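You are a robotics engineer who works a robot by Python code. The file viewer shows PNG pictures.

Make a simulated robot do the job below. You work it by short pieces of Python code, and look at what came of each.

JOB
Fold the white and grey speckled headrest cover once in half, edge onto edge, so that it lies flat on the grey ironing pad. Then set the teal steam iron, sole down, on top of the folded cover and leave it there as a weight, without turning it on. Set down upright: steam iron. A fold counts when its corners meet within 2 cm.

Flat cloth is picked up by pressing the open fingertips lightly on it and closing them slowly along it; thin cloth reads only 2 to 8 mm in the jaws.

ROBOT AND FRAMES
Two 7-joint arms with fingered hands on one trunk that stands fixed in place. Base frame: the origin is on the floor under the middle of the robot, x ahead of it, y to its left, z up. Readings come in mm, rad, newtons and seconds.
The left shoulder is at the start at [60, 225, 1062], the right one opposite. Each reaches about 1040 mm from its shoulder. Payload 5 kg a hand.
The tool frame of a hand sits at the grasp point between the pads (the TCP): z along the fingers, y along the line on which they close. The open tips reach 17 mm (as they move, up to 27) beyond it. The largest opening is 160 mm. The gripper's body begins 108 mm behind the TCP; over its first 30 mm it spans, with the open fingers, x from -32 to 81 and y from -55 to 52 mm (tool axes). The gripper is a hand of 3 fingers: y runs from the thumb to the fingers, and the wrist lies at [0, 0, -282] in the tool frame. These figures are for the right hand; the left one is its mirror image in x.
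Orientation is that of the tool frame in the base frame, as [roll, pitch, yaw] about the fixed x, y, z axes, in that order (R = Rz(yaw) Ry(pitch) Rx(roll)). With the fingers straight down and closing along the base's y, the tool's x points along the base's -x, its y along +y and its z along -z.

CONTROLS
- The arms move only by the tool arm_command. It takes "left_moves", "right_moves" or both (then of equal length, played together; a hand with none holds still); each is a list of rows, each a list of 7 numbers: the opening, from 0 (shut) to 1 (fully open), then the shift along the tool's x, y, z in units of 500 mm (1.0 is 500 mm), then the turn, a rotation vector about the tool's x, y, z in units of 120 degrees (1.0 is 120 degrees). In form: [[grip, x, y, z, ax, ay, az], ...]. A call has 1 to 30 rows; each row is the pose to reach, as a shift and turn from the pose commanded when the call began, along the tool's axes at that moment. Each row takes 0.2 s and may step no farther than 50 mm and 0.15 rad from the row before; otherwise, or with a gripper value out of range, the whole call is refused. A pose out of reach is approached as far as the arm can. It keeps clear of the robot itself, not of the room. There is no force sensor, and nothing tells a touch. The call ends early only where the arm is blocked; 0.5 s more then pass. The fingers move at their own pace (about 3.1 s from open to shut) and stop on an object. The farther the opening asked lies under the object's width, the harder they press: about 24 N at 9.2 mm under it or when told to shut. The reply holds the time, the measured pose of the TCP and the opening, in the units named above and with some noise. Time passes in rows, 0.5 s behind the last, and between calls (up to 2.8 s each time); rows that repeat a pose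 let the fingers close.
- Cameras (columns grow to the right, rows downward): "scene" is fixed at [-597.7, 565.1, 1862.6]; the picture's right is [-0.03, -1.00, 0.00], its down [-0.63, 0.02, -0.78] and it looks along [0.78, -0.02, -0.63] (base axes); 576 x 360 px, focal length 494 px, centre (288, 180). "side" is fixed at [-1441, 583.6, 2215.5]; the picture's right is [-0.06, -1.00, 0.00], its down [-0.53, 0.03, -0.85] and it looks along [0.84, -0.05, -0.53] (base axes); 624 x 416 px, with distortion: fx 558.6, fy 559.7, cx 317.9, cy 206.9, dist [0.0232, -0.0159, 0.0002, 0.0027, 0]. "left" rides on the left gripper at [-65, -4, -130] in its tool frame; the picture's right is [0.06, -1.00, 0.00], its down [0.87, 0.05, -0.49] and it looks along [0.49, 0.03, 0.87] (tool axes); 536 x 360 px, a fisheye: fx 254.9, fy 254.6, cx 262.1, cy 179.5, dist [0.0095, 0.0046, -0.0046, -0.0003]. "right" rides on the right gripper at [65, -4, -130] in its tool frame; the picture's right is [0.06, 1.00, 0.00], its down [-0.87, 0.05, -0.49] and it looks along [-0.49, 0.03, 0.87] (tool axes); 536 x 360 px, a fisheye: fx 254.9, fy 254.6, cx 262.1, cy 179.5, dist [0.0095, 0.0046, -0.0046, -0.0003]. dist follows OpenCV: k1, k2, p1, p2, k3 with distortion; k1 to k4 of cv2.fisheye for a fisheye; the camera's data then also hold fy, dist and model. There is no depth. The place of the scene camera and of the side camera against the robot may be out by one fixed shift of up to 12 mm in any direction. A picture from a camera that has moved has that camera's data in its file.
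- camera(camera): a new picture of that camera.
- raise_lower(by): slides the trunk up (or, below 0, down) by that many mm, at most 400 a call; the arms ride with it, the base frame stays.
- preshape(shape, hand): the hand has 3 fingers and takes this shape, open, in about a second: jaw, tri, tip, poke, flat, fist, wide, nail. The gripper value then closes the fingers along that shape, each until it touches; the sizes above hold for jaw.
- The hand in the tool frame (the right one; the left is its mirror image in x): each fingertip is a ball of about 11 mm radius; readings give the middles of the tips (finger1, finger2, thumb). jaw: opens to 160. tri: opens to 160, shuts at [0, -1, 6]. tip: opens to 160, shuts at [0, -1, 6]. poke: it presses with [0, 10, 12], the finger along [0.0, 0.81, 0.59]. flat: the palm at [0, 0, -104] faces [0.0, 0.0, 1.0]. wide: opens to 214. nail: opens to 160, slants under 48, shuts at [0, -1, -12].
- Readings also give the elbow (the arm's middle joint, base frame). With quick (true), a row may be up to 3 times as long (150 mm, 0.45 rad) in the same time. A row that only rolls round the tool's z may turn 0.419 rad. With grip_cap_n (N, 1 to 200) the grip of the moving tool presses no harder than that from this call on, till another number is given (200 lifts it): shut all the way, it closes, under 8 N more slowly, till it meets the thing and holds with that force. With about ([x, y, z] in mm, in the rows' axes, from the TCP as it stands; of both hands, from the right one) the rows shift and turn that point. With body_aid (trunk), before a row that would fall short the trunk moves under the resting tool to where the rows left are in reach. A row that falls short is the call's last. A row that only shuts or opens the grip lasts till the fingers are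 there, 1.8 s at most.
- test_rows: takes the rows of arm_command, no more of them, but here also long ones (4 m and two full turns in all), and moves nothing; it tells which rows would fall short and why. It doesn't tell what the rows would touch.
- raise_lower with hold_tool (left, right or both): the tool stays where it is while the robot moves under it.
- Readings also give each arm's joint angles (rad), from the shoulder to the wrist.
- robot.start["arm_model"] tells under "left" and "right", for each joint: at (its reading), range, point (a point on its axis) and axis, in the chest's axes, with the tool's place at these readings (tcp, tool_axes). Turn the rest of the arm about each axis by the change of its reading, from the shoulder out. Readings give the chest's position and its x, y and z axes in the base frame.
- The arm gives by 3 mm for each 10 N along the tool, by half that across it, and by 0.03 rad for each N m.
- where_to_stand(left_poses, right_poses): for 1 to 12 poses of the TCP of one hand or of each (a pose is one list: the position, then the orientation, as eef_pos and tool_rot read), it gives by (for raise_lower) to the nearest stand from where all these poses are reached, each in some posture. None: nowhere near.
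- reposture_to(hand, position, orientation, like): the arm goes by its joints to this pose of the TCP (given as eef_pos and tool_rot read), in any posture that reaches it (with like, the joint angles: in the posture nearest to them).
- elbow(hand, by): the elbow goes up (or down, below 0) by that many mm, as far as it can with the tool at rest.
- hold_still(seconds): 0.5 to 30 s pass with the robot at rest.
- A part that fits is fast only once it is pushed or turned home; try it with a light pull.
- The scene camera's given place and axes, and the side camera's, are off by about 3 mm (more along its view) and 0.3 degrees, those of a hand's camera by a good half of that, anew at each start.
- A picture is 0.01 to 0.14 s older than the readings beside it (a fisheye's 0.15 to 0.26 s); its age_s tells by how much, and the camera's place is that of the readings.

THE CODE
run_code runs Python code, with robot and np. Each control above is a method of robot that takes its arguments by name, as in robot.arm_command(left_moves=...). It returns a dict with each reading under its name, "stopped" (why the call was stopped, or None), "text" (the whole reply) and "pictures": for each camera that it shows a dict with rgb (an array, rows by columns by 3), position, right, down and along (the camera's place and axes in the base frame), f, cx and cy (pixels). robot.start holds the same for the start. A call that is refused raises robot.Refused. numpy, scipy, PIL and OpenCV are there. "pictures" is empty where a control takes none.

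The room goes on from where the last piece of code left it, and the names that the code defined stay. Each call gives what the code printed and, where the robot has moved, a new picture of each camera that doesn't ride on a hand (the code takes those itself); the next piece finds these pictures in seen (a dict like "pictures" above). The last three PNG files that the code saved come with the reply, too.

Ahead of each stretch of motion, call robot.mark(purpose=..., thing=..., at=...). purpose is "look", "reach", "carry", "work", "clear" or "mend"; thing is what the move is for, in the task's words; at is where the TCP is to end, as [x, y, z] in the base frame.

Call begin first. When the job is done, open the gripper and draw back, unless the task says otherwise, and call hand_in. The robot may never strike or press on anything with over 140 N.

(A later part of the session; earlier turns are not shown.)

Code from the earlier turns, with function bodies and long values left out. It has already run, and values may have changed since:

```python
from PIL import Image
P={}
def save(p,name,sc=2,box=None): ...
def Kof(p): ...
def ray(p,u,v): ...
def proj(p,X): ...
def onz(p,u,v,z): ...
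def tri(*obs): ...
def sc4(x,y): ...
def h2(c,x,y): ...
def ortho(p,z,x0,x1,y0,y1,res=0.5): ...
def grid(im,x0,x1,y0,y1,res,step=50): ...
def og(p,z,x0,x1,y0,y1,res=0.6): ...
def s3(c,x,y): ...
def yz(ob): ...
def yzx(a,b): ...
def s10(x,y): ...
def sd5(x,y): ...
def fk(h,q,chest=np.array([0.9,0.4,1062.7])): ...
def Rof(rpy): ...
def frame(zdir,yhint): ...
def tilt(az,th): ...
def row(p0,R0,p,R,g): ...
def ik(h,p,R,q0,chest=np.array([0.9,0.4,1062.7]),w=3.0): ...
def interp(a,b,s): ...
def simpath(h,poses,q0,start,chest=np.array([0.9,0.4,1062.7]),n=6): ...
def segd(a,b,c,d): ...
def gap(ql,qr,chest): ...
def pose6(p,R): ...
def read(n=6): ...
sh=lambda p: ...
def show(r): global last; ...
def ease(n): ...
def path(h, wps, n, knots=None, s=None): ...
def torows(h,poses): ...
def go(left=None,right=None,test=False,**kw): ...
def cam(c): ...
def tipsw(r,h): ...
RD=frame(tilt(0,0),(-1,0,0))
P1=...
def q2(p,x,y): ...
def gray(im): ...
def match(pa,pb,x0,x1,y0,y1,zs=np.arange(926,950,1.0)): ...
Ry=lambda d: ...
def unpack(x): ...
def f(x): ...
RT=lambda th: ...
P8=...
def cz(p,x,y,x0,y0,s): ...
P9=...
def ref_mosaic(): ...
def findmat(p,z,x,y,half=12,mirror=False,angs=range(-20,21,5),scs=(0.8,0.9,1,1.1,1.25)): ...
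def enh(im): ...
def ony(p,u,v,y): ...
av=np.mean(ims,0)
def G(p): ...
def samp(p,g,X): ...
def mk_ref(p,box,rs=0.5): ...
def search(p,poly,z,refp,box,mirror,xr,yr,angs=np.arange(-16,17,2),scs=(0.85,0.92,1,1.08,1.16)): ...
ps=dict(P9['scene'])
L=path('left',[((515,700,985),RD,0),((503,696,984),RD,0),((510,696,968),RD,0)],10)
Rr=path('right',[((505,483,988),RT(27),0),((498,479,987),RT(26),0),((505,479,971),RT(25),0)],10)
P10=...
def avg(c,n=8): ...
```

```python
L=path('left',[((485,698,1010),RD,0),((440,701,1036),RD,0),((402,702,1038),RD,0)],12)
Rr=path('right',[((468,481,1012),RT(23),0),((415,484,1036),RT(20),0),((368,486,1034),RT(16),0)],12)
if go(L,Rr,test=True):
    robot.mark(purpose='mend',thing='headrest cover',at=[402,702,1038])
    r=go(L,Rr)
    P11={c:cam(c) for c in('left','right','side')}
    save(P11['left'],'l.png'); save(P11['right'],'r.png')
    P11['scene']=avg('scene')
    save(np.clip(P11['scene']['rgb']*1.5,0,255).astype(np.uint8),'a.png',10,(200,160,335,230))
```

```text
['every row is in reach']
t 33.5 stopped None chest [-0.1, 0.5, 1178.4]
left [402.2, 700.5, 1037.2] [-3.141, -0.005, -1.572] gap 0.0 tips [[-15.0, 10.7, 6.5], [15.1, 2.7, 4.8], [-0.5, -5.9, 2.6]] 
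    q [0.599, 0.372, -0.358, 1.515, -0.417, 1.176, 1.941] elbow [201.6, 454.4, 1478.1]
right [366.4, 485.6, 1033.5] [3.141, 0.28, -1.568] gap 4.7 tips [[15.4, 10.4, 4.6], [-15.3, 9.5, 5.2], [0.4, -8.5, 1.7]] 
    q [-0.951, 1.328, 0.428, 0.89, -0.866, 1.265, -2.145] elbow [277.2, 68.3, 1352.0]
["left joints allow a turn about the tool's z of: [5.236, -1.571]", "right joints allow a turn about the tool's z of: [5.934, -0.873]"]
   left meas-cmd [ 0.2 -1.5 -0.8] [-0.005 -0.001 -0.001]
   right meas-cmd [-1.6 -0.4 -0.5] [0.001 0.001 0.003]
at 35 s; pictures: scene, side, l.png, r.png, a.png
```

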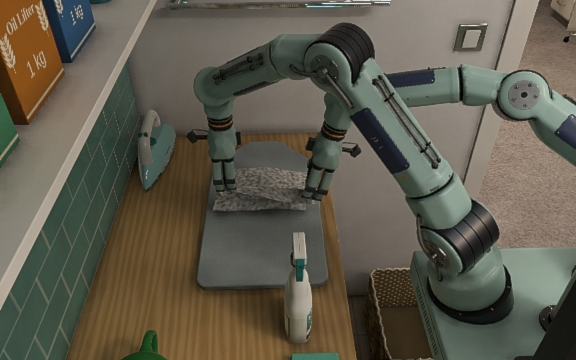

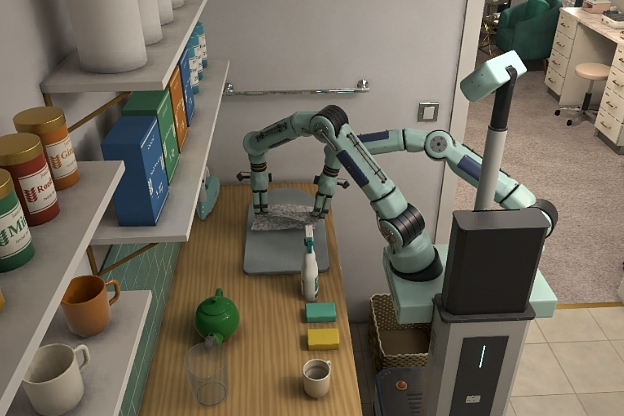

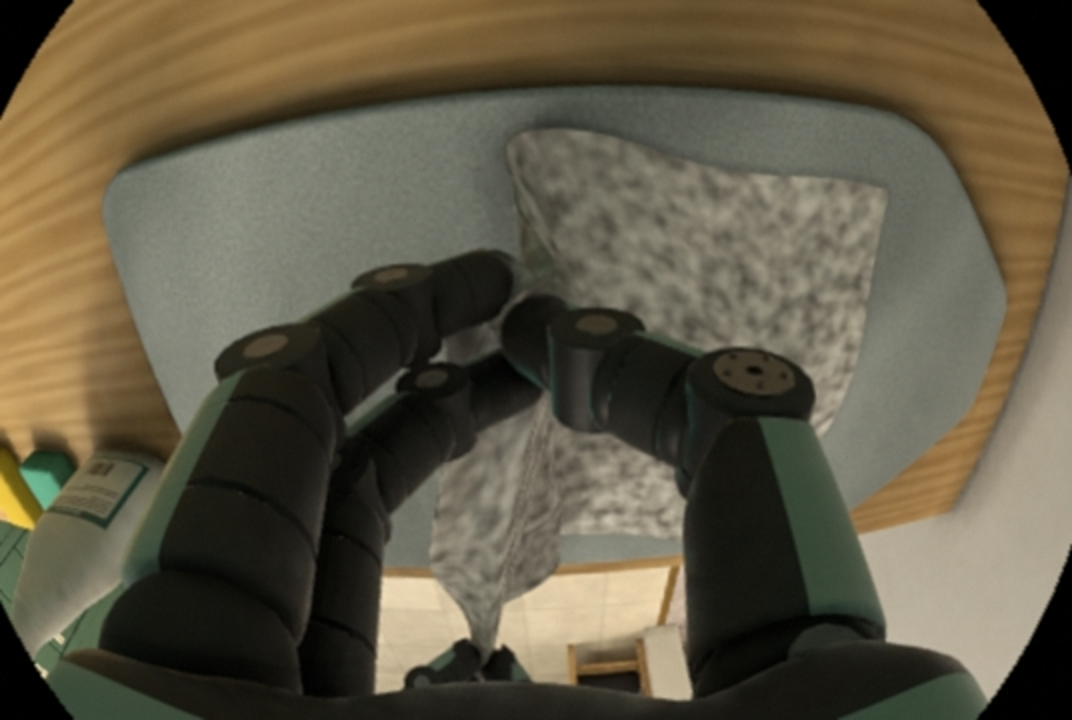

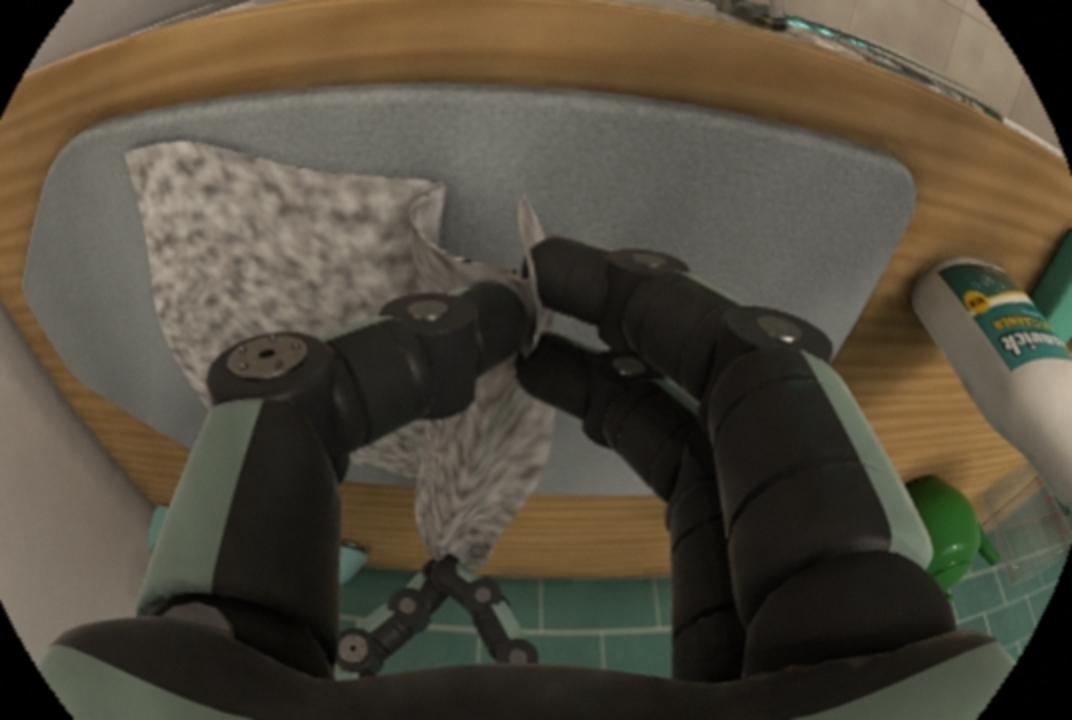

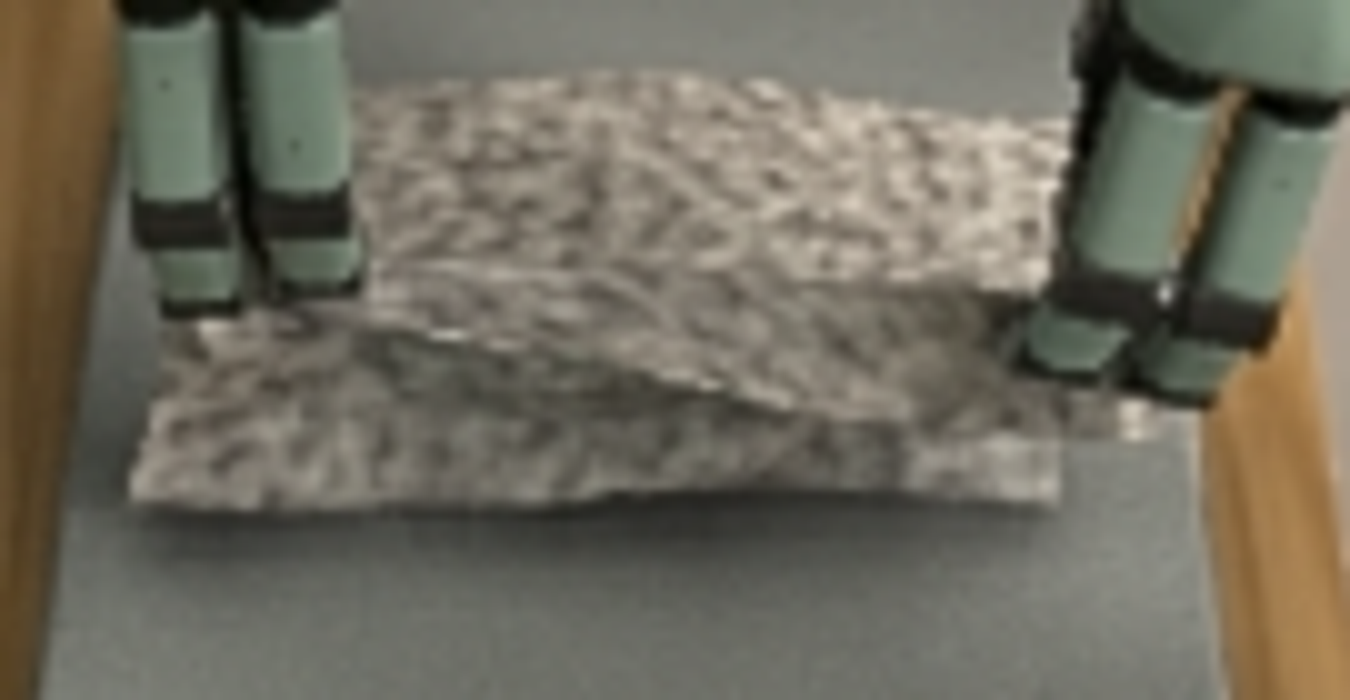

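```python
print('FL',onz(*q2(P11['left'],887,188),932.5),'FR',onz(*q2(P11['right'],124,153),932.5))
print('fold left',tri(q2(P11['left'],506,148),cz(P11['scene'],132,485,200,160,10)))
print('fold right',tri(q2(P11['right'],444,185),cz(P11['scene'],1058,497,200,160,10)),onz(*q2(P11['right'],444,185),935))
print('NR',tri(q2(P11['right'],524,194),cz(P11['scene'],1152,437,200,160,10)))
save(P11['right'],'r.png',9,(180,70,300,200))
Image.fromarray(np.hstack([og(p['right'],934,350,610,450,560,0.3) for p in (P1,P8,P10,P11)])).save('a.png')
```

```text
FL [599.81699958 725.37124552 932.5       ] FR [579.51885788 463.25246593 932.5       ]
fold left (array([397.4, 741.9, 958.3]), [2.1, 2.1])
fold right (array([406.1, 487.3, 939.1]), [0.8, 0.8]) [406.26385129 488.56602441 935.        ]
NR (array([372. , 464.8, 990.6]), [1.7, 1.7])
at 35 s; pictures: r.png, a.png
```

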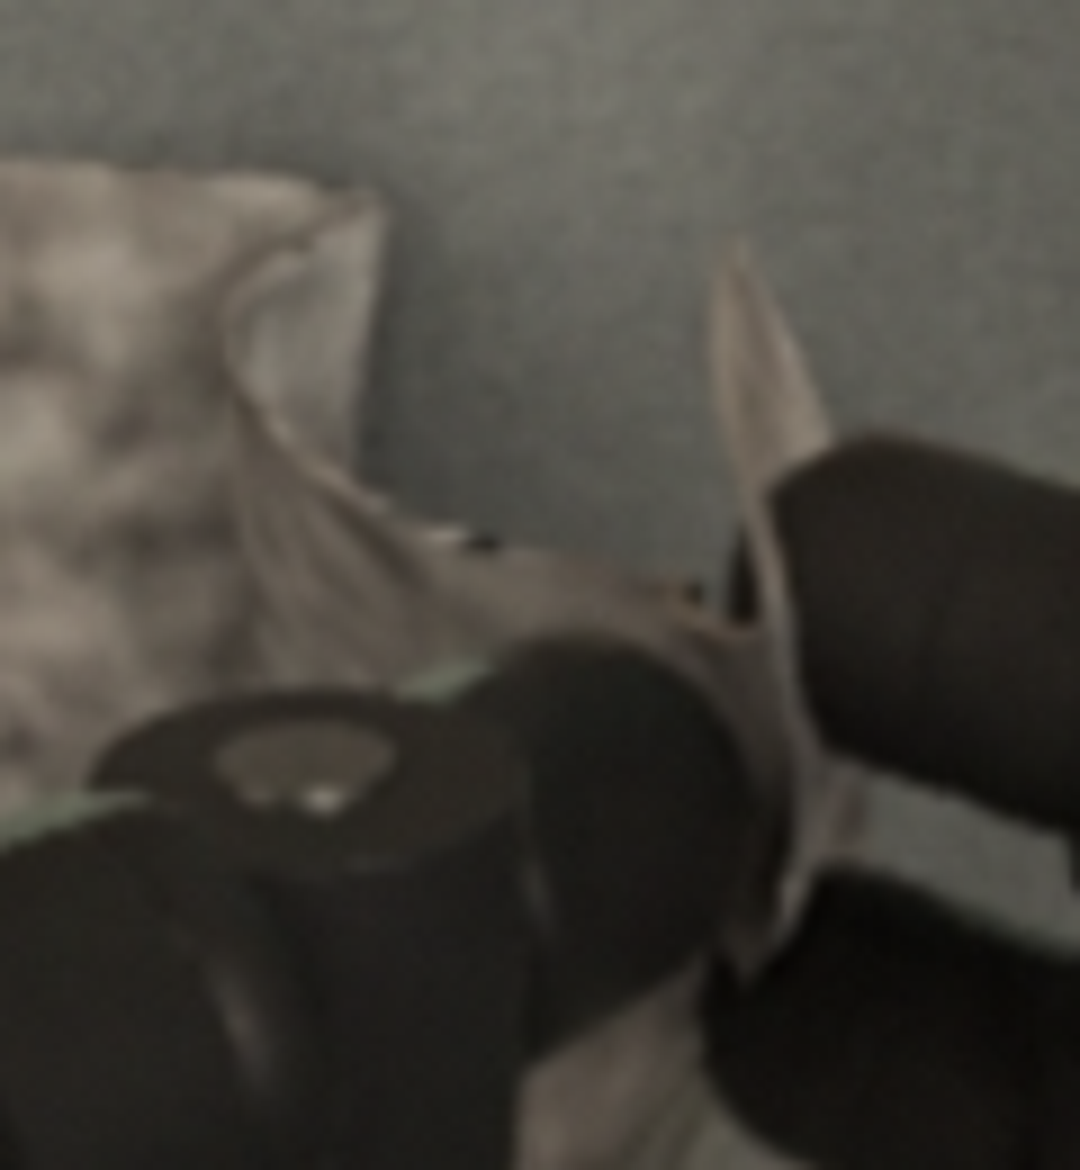

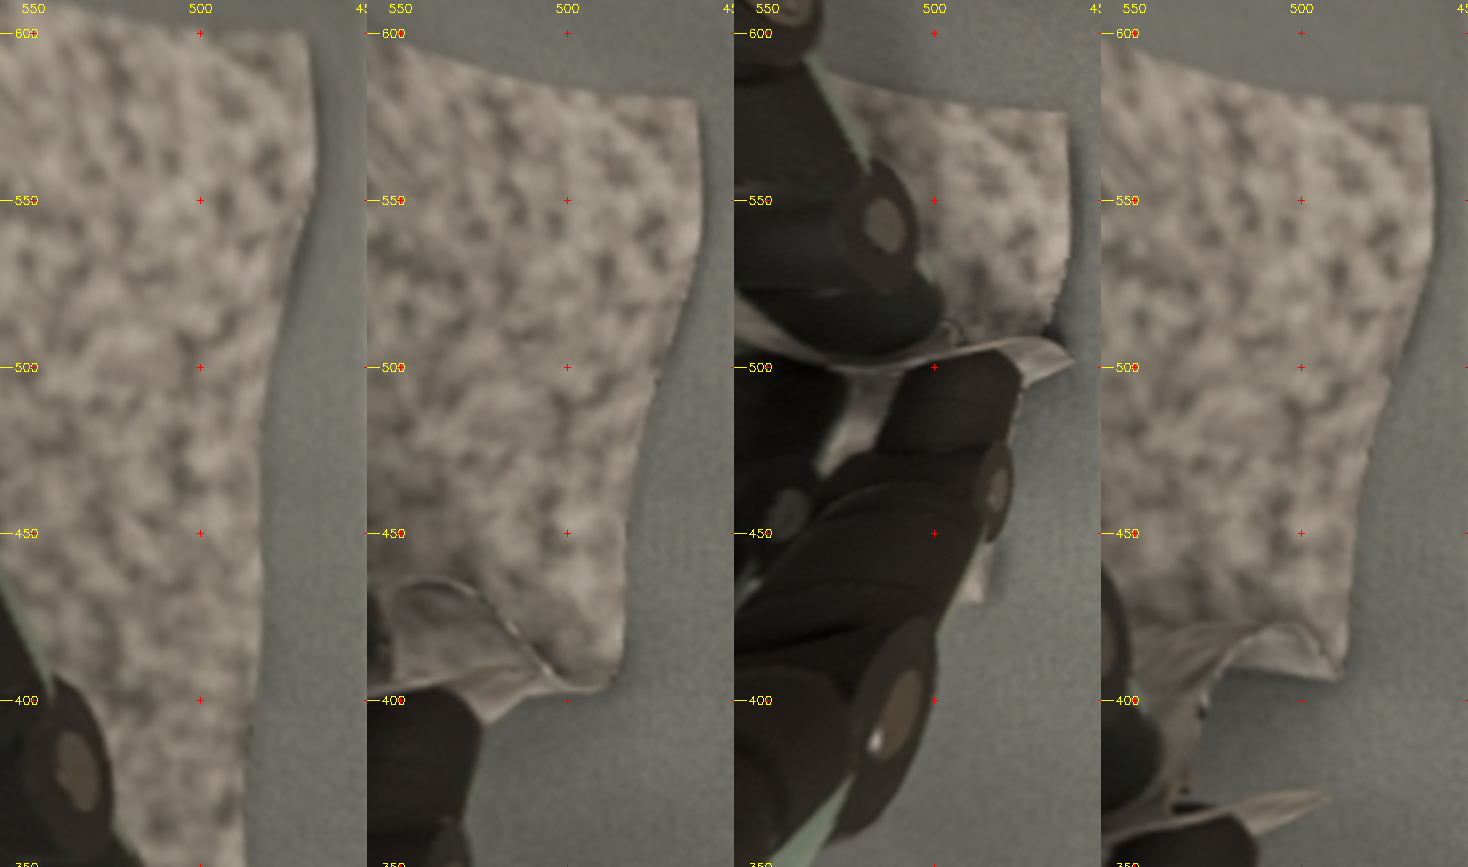

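```python
L=path('left',[((440,703,1010),RD,0),((478,704,982),RD,0),((508,704,966),RD,0)],12)
Rr=path('right',[((403,485,1005),RT(17),0),((442,484,980),RT(20),0),((476,483,968),RT(22),0)],12)
def look(name):
    Q={c:cam(c) for c in('left','right','side')}; Q['scene']=avg('scene')
    save(Q['left'],'l.png'); save(Q['right'],'r.png')
    save(np.clip(Q['scene']['rgb']*1.5,0,255).astype(np.uint8),'a.png',10,(200,155,335,225))
    globals()[name]=Q; return Q
if go(L,Rr,test=True):
    robot.mark(purpose='work',thing='headrest cover',at=[508,704,966])
    r=go(L,Rr); look('P12')
```

```text
['every row is in reach']
t 40.0 stopped None chest [0.0, 0.5, 1178.0]
left [508.6, 699.8, 965.5] [3.14, -0.008, -1.572] gap 0.0 tips [[-15.0, 10.7, 6.5], [15.1, 2.7, 4.8], [-0.5, -5.9, 2.6]] 
    q [0.581, 0.651, -0.304, 1.246, -0.393, 1.197, 2.033] elbow [285.8, 476.5, 1400.7]
right [475.0, 484.2, 967.1] [-3.138, 0.381, -1.566] gap 2.7 tips [[15.4, 10.4, 4.6], [-15.1, 9.2, 5.7], [-0.1, -8.3, 3.5]] 
    q [-0.806, 1.491, 0.454, 0.709, -0.841, 1.166, -2.327] elbow [326.5, 59.4, 1277.8]
["left joints allow a turn about the tool's z of: [5.411, -1.571]", "right joints allow a turn about the tool's z of: [5.76, -0.698]"]
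   left meas-cmd [ 0.6 -4.2 -0.5] [-0.008  0.002 -0.001]
   right meas-cmd [-1.   1.2 -0.9] [-0.003 -0.003  0.003]
at 40 s; pictures: scene, side, l.png, r.png, a.png
```

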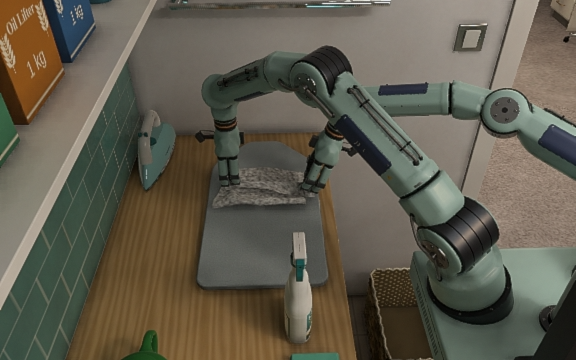

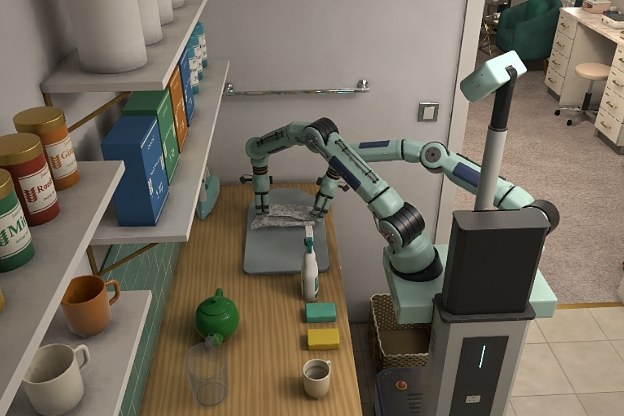

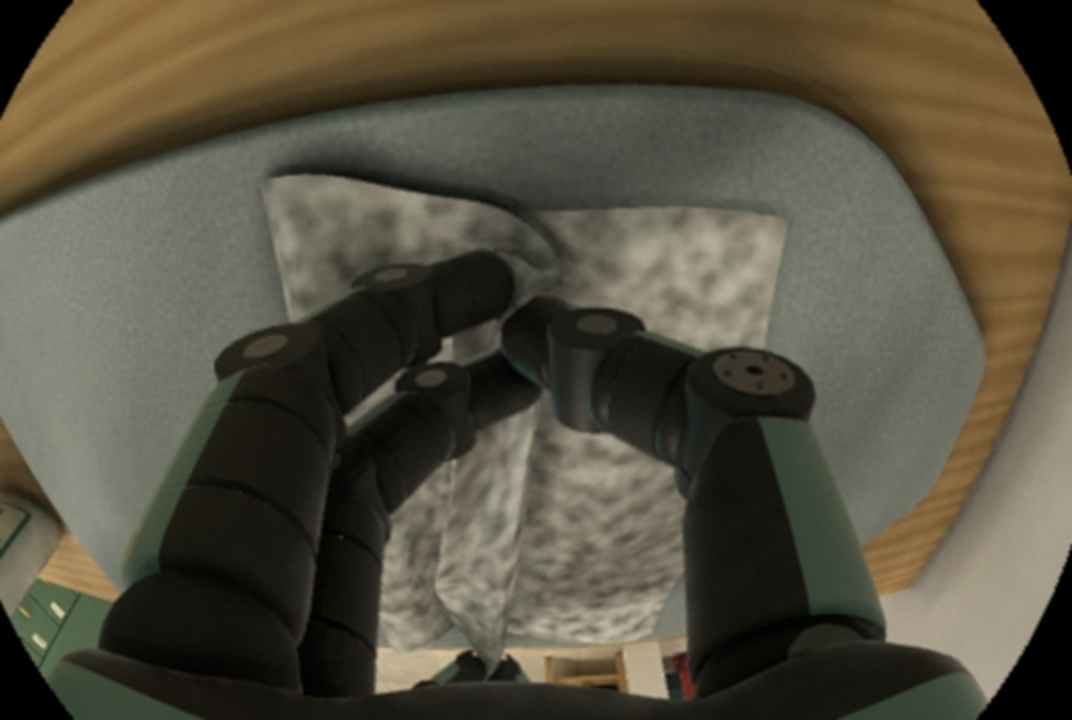

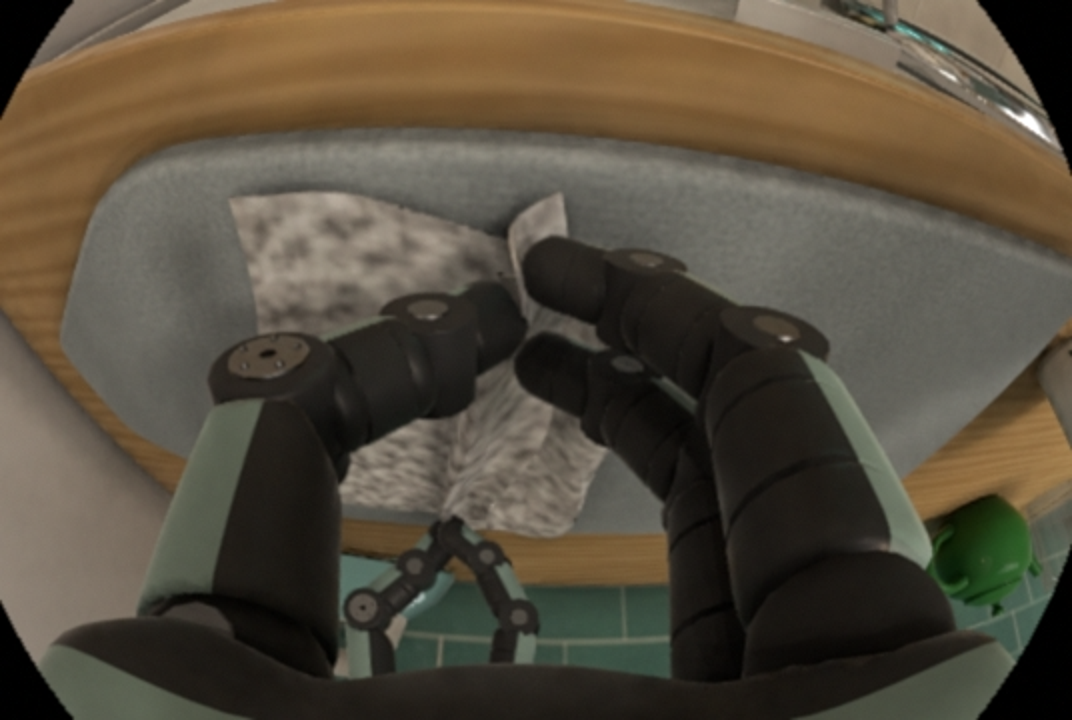

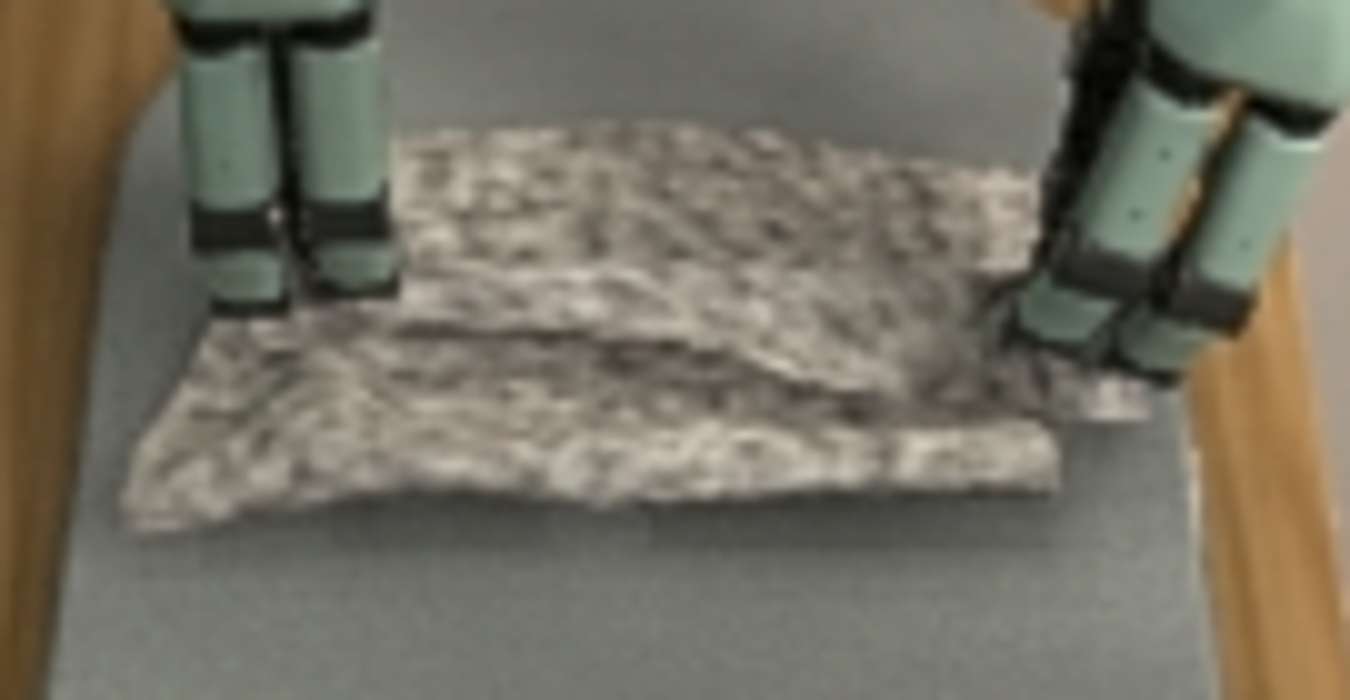

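```python
Q=P12
print('FL',onz(*q2(Q['left'],788,218),932.5),'FR',onz(*q2(Q['right'],228,200),932.5))
print('fold left',tri(q2(Q['left'],263,183),cz(Q['scene'],125,505,200,155,10)),tri(q2(Q['left'],263,183),q2(Q['right'],575,525)))
print('fold right top',tri(q2(Q['left'],400,651),cz(Q['scene'],1050,428,200,155,10)),'bottom',onz(*cz(Q['scene'],1058,492,200,155,10),937))
print('NR',tri(q2(Q['right'],561,192),cz(Q['scene'],1148,420,200,155,10)))
for z in (936,942,948):
    search(Q['left'],[(432,746),(455,744),(490,733),(490,724),(465,714),(432,710)],z,P1['left'],None,True,(330,460),(705,745))
for z in (945,955):
  for y in (530,570,620,690):
    search(Q['scene'],[(440,y-30),(440,y+30),(475,y+30),(475,y-30)],z,P['left'],None,True,(360,460),(y-15,y+15),angs=np.arange(-10,11,2))
Image.fromarray(np.vstack([og(Q['right'],945,400,610,450,760,0.35),og(Q['left'],945,400,610,450,760,0.35)])).save('a.png')
save(Q['left'],'r.png',9,(175,235,345,350))
```

```text
FL [603.05799172 724.35402374 932.5       ] FR [578.5254582  462.79932557 932.5       ]
fold left (array([427.4, 747.8, 942.7]), [1.8, 1.8]) (array([419.9, 747.8, 926.5]), [1.8, 1.8])
fold right top (array([425.7, 492.3, 960. ]), [5.5, 5.5]) bottom [431.89191117 486.48810401 937.        ]
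NR (array([467.7, 458.5, 931.8]), [0.0, 0.0])
centre [460.66666667 728.5       ] [(0.76, 386.5, 730.0, -6.0, 0.92), (0.76, 386.5, 730.0, -8.0, 0.92), (0.74, 387.0, 730.5, -6.0, 1.0), (0.74, 386.5, 730.5, -8.0, 1.0)]
centre [460.66666667 728.5       ] [(0.73, 388.5, 729.5, -6.0, 1.0), (0.72, 388.5, 729.5, -4.0, 1.0), (0.72, 388.5, 729.5, -8.0, 1.0), (0.7, 388.5, 729.5, -10.0, 1.0)]
centre [460.66666667 728.5       ] [(0.68, 390.5, 728.0, -6.0, 1.0), (0.67, 390.5, 728.0, -4.0, 1.0), (0.67, 390.5, 728.0, -8.0, 1.0), (0.66, 390.5, 728.0, -6.0, 1.08)]
centre [457.5 530. ] [(0.49, 377.0, 545.0, -10.0, 1.0), (0.49, 377.0, 545.0, -10.0, 0.92), (0.48, 377.5, 545.0, -10.0, 0.85), (0.48, 376.5, 544.5, -10.0, 1.08)]
centre [457.5 570. ] [(0.41, 450.0, 563.5, 4.0, 1.08), (0.41, 450.0, 563.5, 4.0, 1.0), (0.41, 450.0, 563.0, 2.0, 1.08), (0.4, 450.0, 563.5, 6.0, 1.0)]
centre [457.5 620. ] [(0.44, 371.0, 617.5, -6.0, 1.0), (0.43, 371.0, 618.0, -4.0, 1.0), (0.43, 371.0, 617.5, -8.0, 1.0), (0.42, 371.0, 618.0, -2.0, 1.0)]
centre [457.5 690. ] [(0.45, 403.0, 692.0, 2.0, 1.16), (0.44, 402.5, 692.0, 0.0, 1.16), (0.43, 398.5, 675.5, -6.0, 0.85), (0.43, 398.0, 675.5, -8.0, 0.85)]
centre [457.5 530. ] [(0.49, 371.0, 545.0, 0.0, 0.85), (0.49, 371.0, 545.0, -2.0, 0.85), (0.48, 371.5, 545.0, 2.0, 0.85), (0.47, 370.5, 545.0, -4.0, 0.85)]
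centre [457.5 570. ] [(0.4, 438.5, 561.5, 6.0, 1.08), (0.39, 438.5, 561.5, 8.0, 1.08), (0.39, 438.5, 561.5, 6.0, 1.16), (0.39, 438.5, 561.5, 4.0, 1.08)]
centre [457.5 620. ] [(0.66, 360.0, 620.0, -10.0, 1.08), (0.66, 360.0, 619.5, -10.0, 1.0), (0.64, 360.0, 620.0, -8.0, 1.08), (0.64, 360.0, 619.5, -8.0, 1.0)]
centre [457.5 690. ] [(0.42, 363.0, 686.5, 6.0, 1.0), (0.41, 363.5, 686.5, 6.0, 0.92), (0.41, 363.0, 687.0, 8.0, 1.08), (0.41, 363.0, 686.5, 8.0, 1.0)]
at 40 s; pictures: a.png, r.png
```

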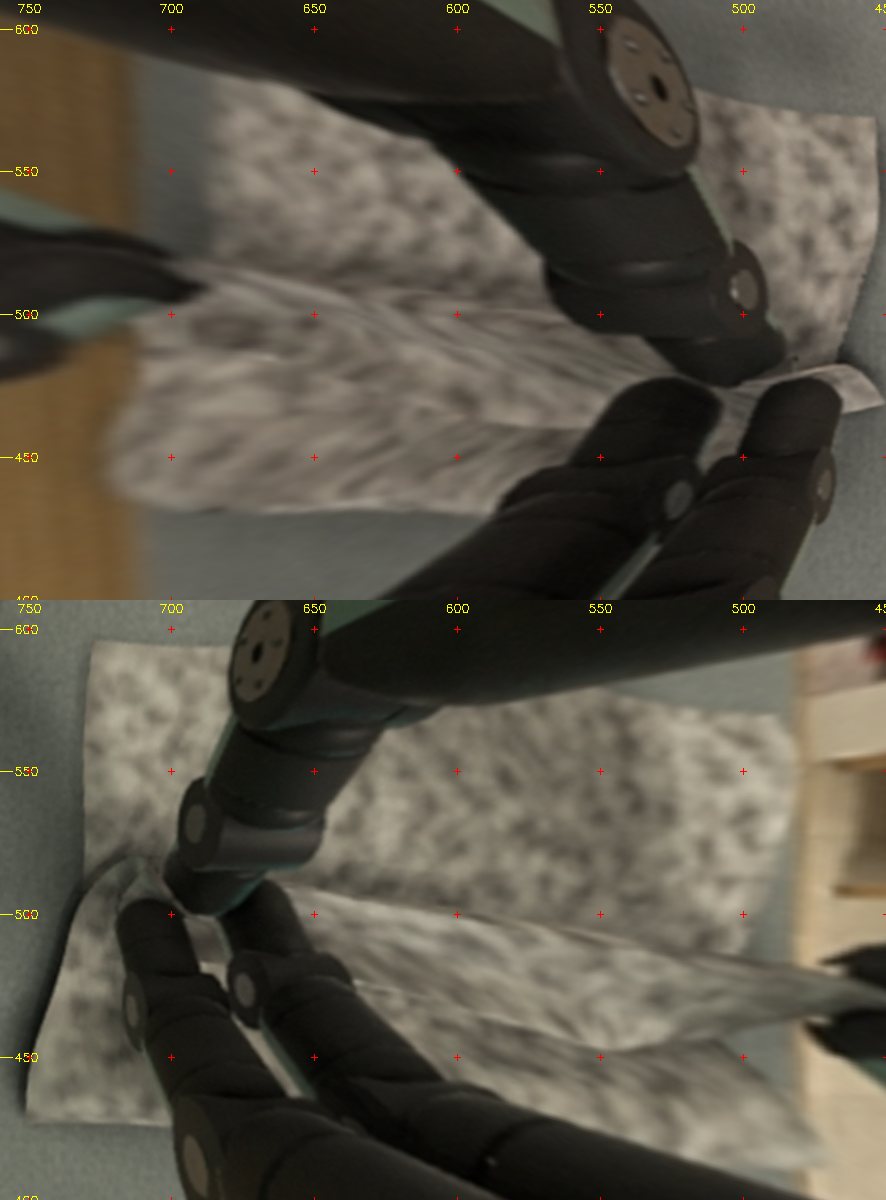

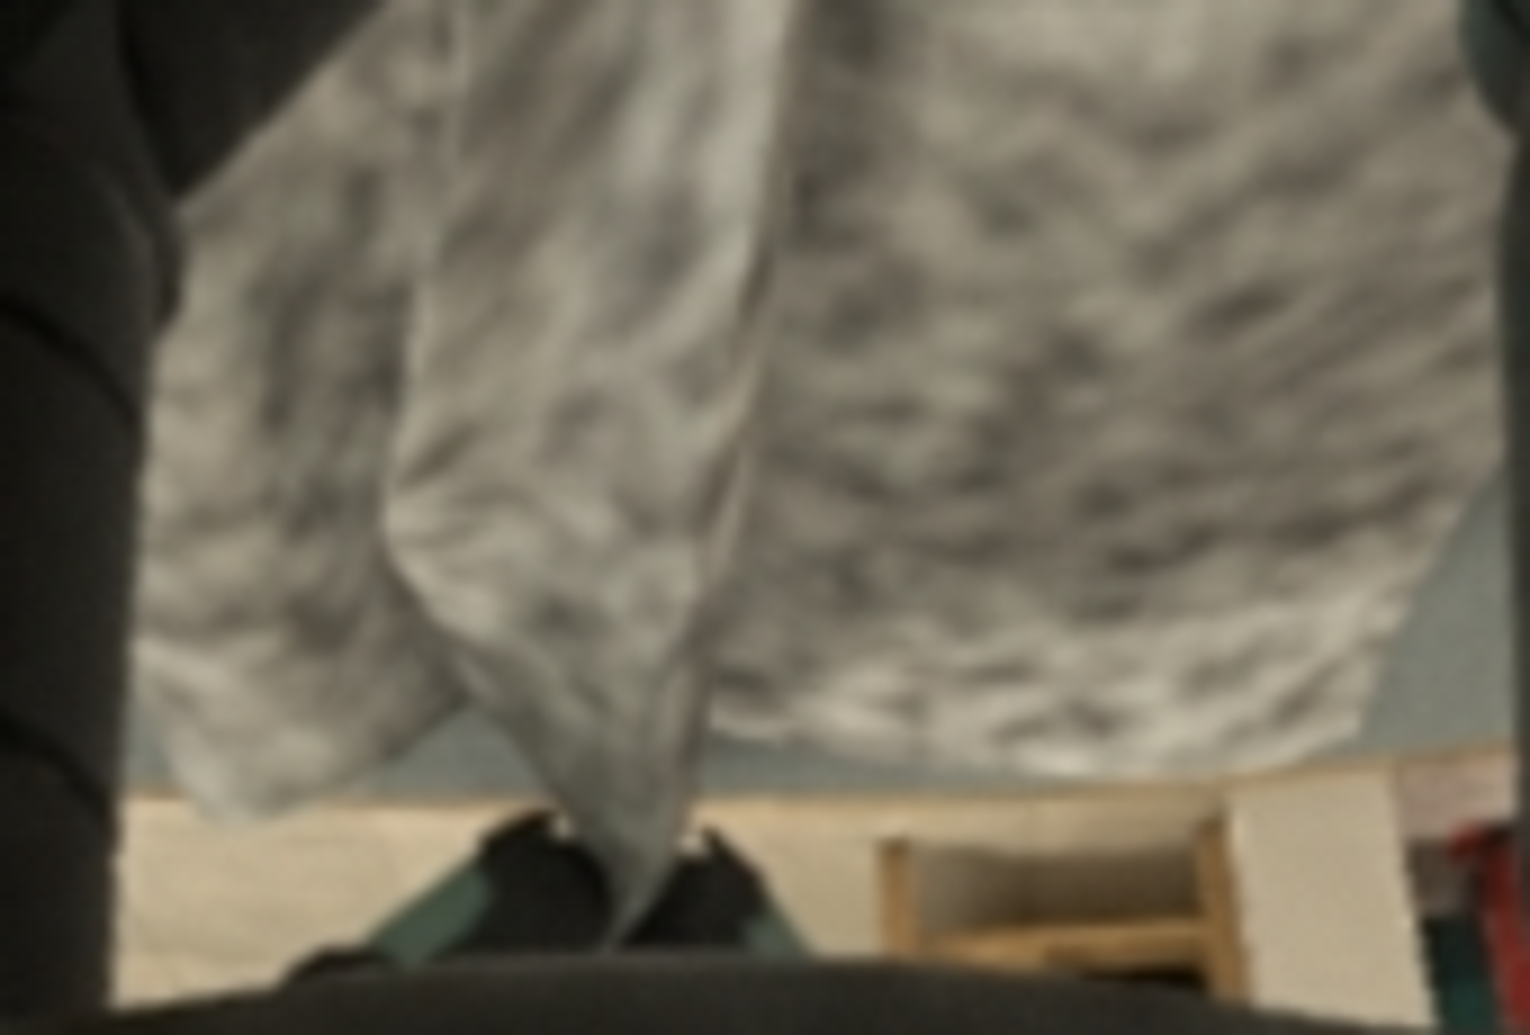

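```python
L=path('left',[((497,692,977),RD,0),((486,689,972),RD,0)],7)
Rr=path('right',[((460,477,980),RT(21),0),((446,475,974),RT(20),0)],7)
if go(L,Rr,test=True):
    robot.mark(purpose='mend',thing='headrest cover',at=[486,689,972])
    r=go(L,Rr); look('P13')
```

```text
['every row is in reach']
t 41.8 stopped None chest [0.0, 0.5, 1178.0]
left [487.0, 688.3, 972.0] [-3.141, -0.004, -1.573] gap 0.0 tips [[-15.0, 10.7, 6.5], [15.1, 2.7, 4.8], [-0.5, -5.9, 2.6]] 
    q [0.564, 0.578, -0.316, 1.372, -0.386, 1.127, 2.061] elbow [265.4, 467.0, 1426.4]
right [445.0, 476.0, 973.6] [3.139, 0.352, -1.567] gap 2.7 tips [[15.4, 10.4, 4.6], [-15.1, 9.2, 5.7], [-0.1, -8.3, 3.5]] 
    q [-0.817, 1.417, 0.442, 0.859, -0.841, 1.121, -2.229] elbow [324.4, 52.4, 1307.0]
["left joints allow a turn about the tool's z of: [5.411, -1.571]", "right joints allow a turn about the tool's z of: [5.934, -0.873]"]
   left meas-cmd [ 1.  -0.7  0. ] [-0.004 -0.001 -0.002]
   right meas-cmd [-1.   1.  -0.4] [0.003 0.002 0.005]
at 42 s; pictures: scene, side, l.png, r.png, a.png
```

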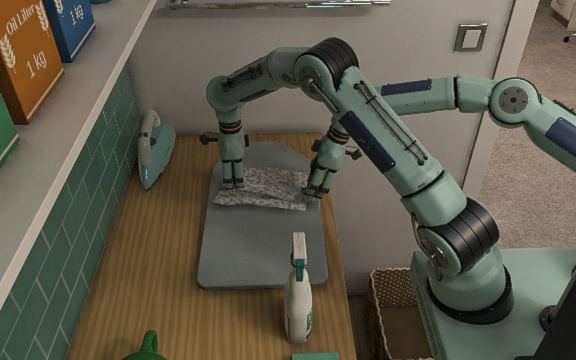

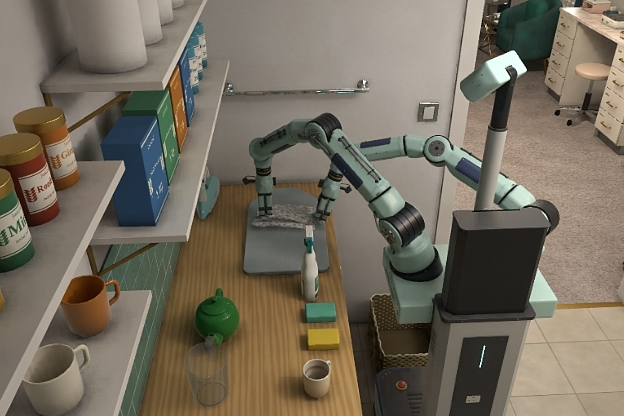

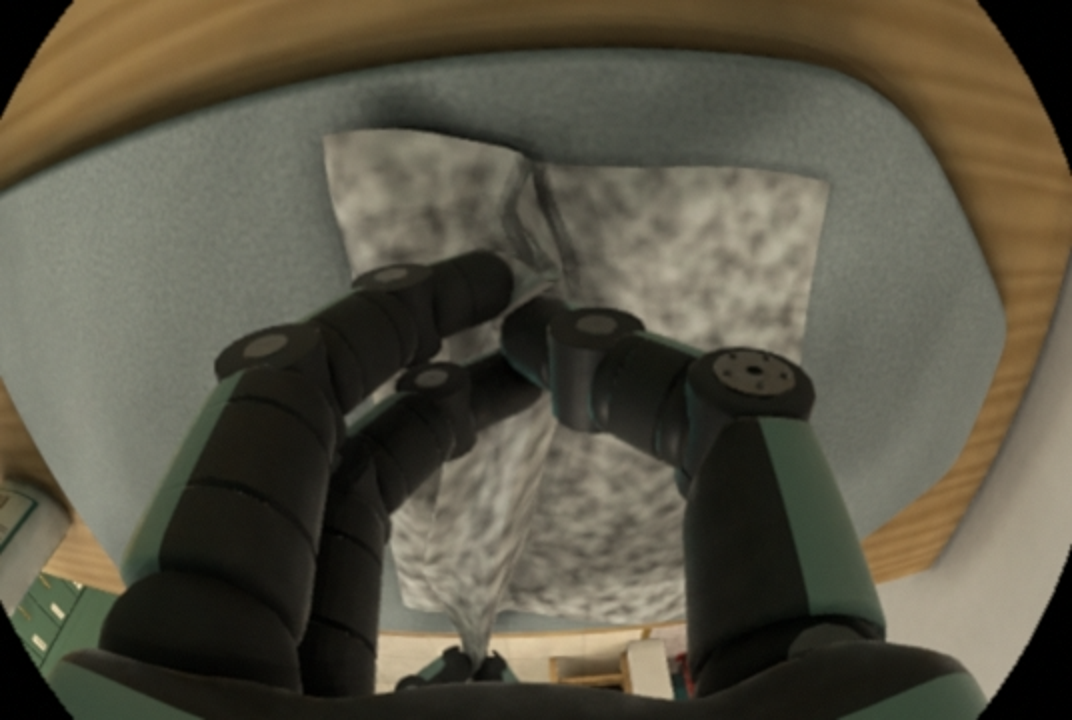

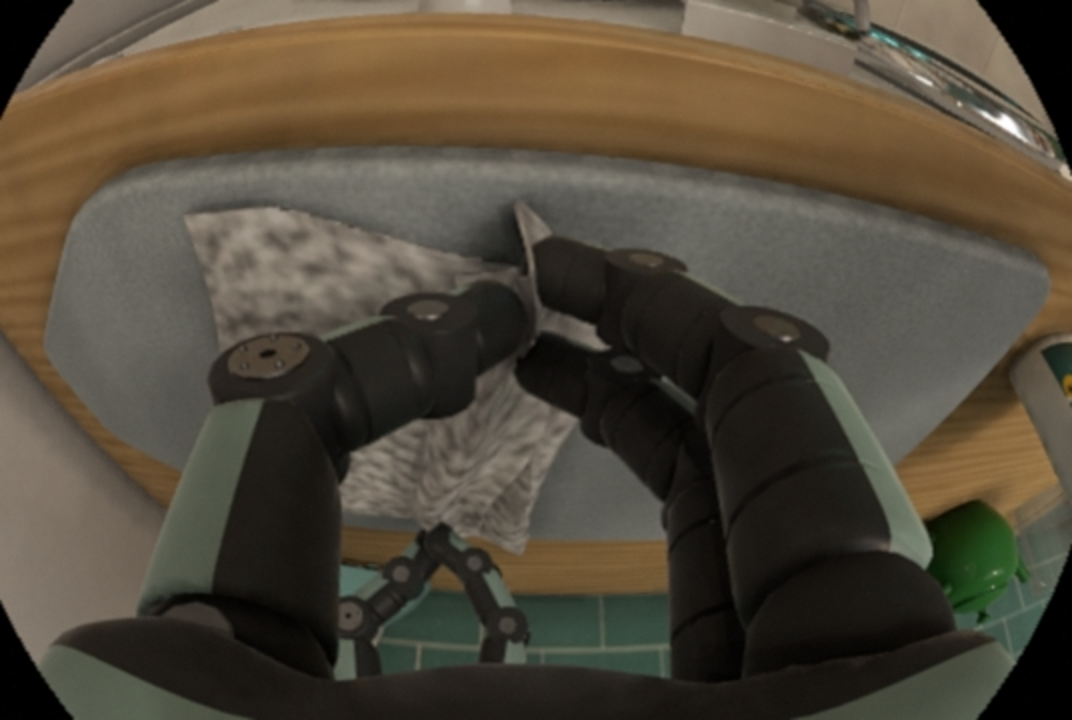

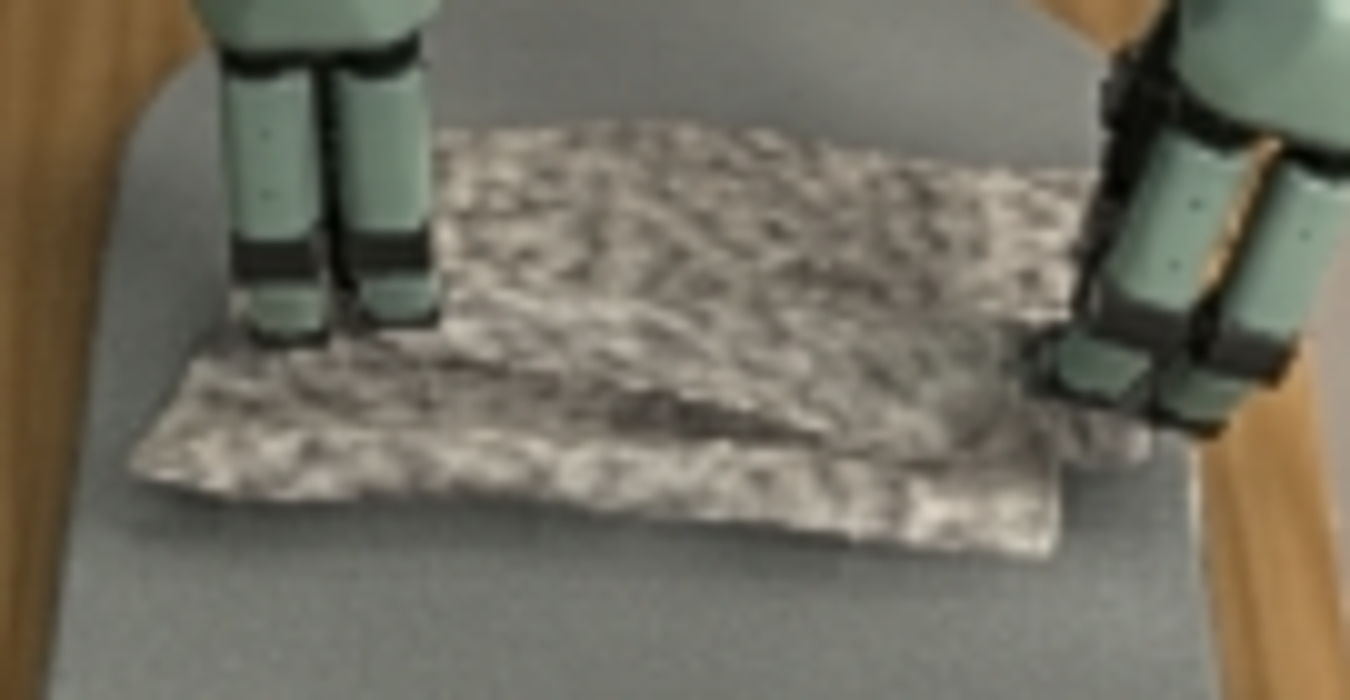

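```python
Q=P13
print('FL',onz(*q2(Q['left'],829,183),932.5),'FR',onz(*q2(Q['right'],183,215),932.5))
print('fold left',tri(q2(Q['left'],323,138),cz(Q['scene'],130,467,200,155,10)),tri(q2(Q['left'],323,138),q2(Q['right'],522,552)))
print('fold right',tri(q2(Q['left'],405,607),cz(Q['scene'],1052,555,200,155,10)),onz(*cz(Q['scene'],1052,555,200,155,10),935))
for z in (936,942,948):
    search(Q['left'],[(432,746),(455,744),(480,733),(480,714),(465,708),(432,705)],z,P1['left'],None,True,(330,460),(705,745))
Image.fromarray(np.vstack([og(Q['right'],940,380,610,450,760,0.35),og(Q['left'],940,380,610,450,760,0.35)])).save('a.png')
Image.fromarray(np.vstack([og(p['scene'],940,380,520,450,760,0.35) for p in (P10,P12,P13)])).save('b.png')
```

```text
FL [601.37724232 724.18240977 932.5       ] FR [577.18173923 459.52780384 932.5       ]
fold left (array([430.4, 745.8, 954.1]), [2.1, 2.1]) (array([430.2, 747.3, 944.5]), [3.7, 3.7])
fold right (array([402.8, 491.1, 937.2]), [2.4, 2.4]) [408.148872   489.44380883 935.        ]
centre [457.33333333 725.        ] [(0.73, 397.5, 728.0, -2.0, 1.0), (0.73, 397.5, 728.0, -4.0, 1.0), (0.71, 398.0, 728.5, -6.0, 1.0), (0.71, 397.5, 728.0, -2.0, 0.92)]
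centre [457.33333333 725.        ] [(0.76, 398.5, 727.0, -4.0, 1.0), (0.75, 399.0, 727.0, -6.0, 1.0), (0.75, 398.5, 727.0, -2.0, 1.0), (0.72, 399.0, 727.0, -4.0, 1.08)]
centre [457.33333333 725.        ] [(0.78, 400.0, 725.5, -4.0, 1.0), (0.77, 400.0, 725.5, -4.0, 1.08), (0.77, 400.0, 725.5, -6.0, 1.08), (0.77, 400.0, 725.5, -6.0, 1.0)]
at 42 s; pictures: a.png, b.png
```

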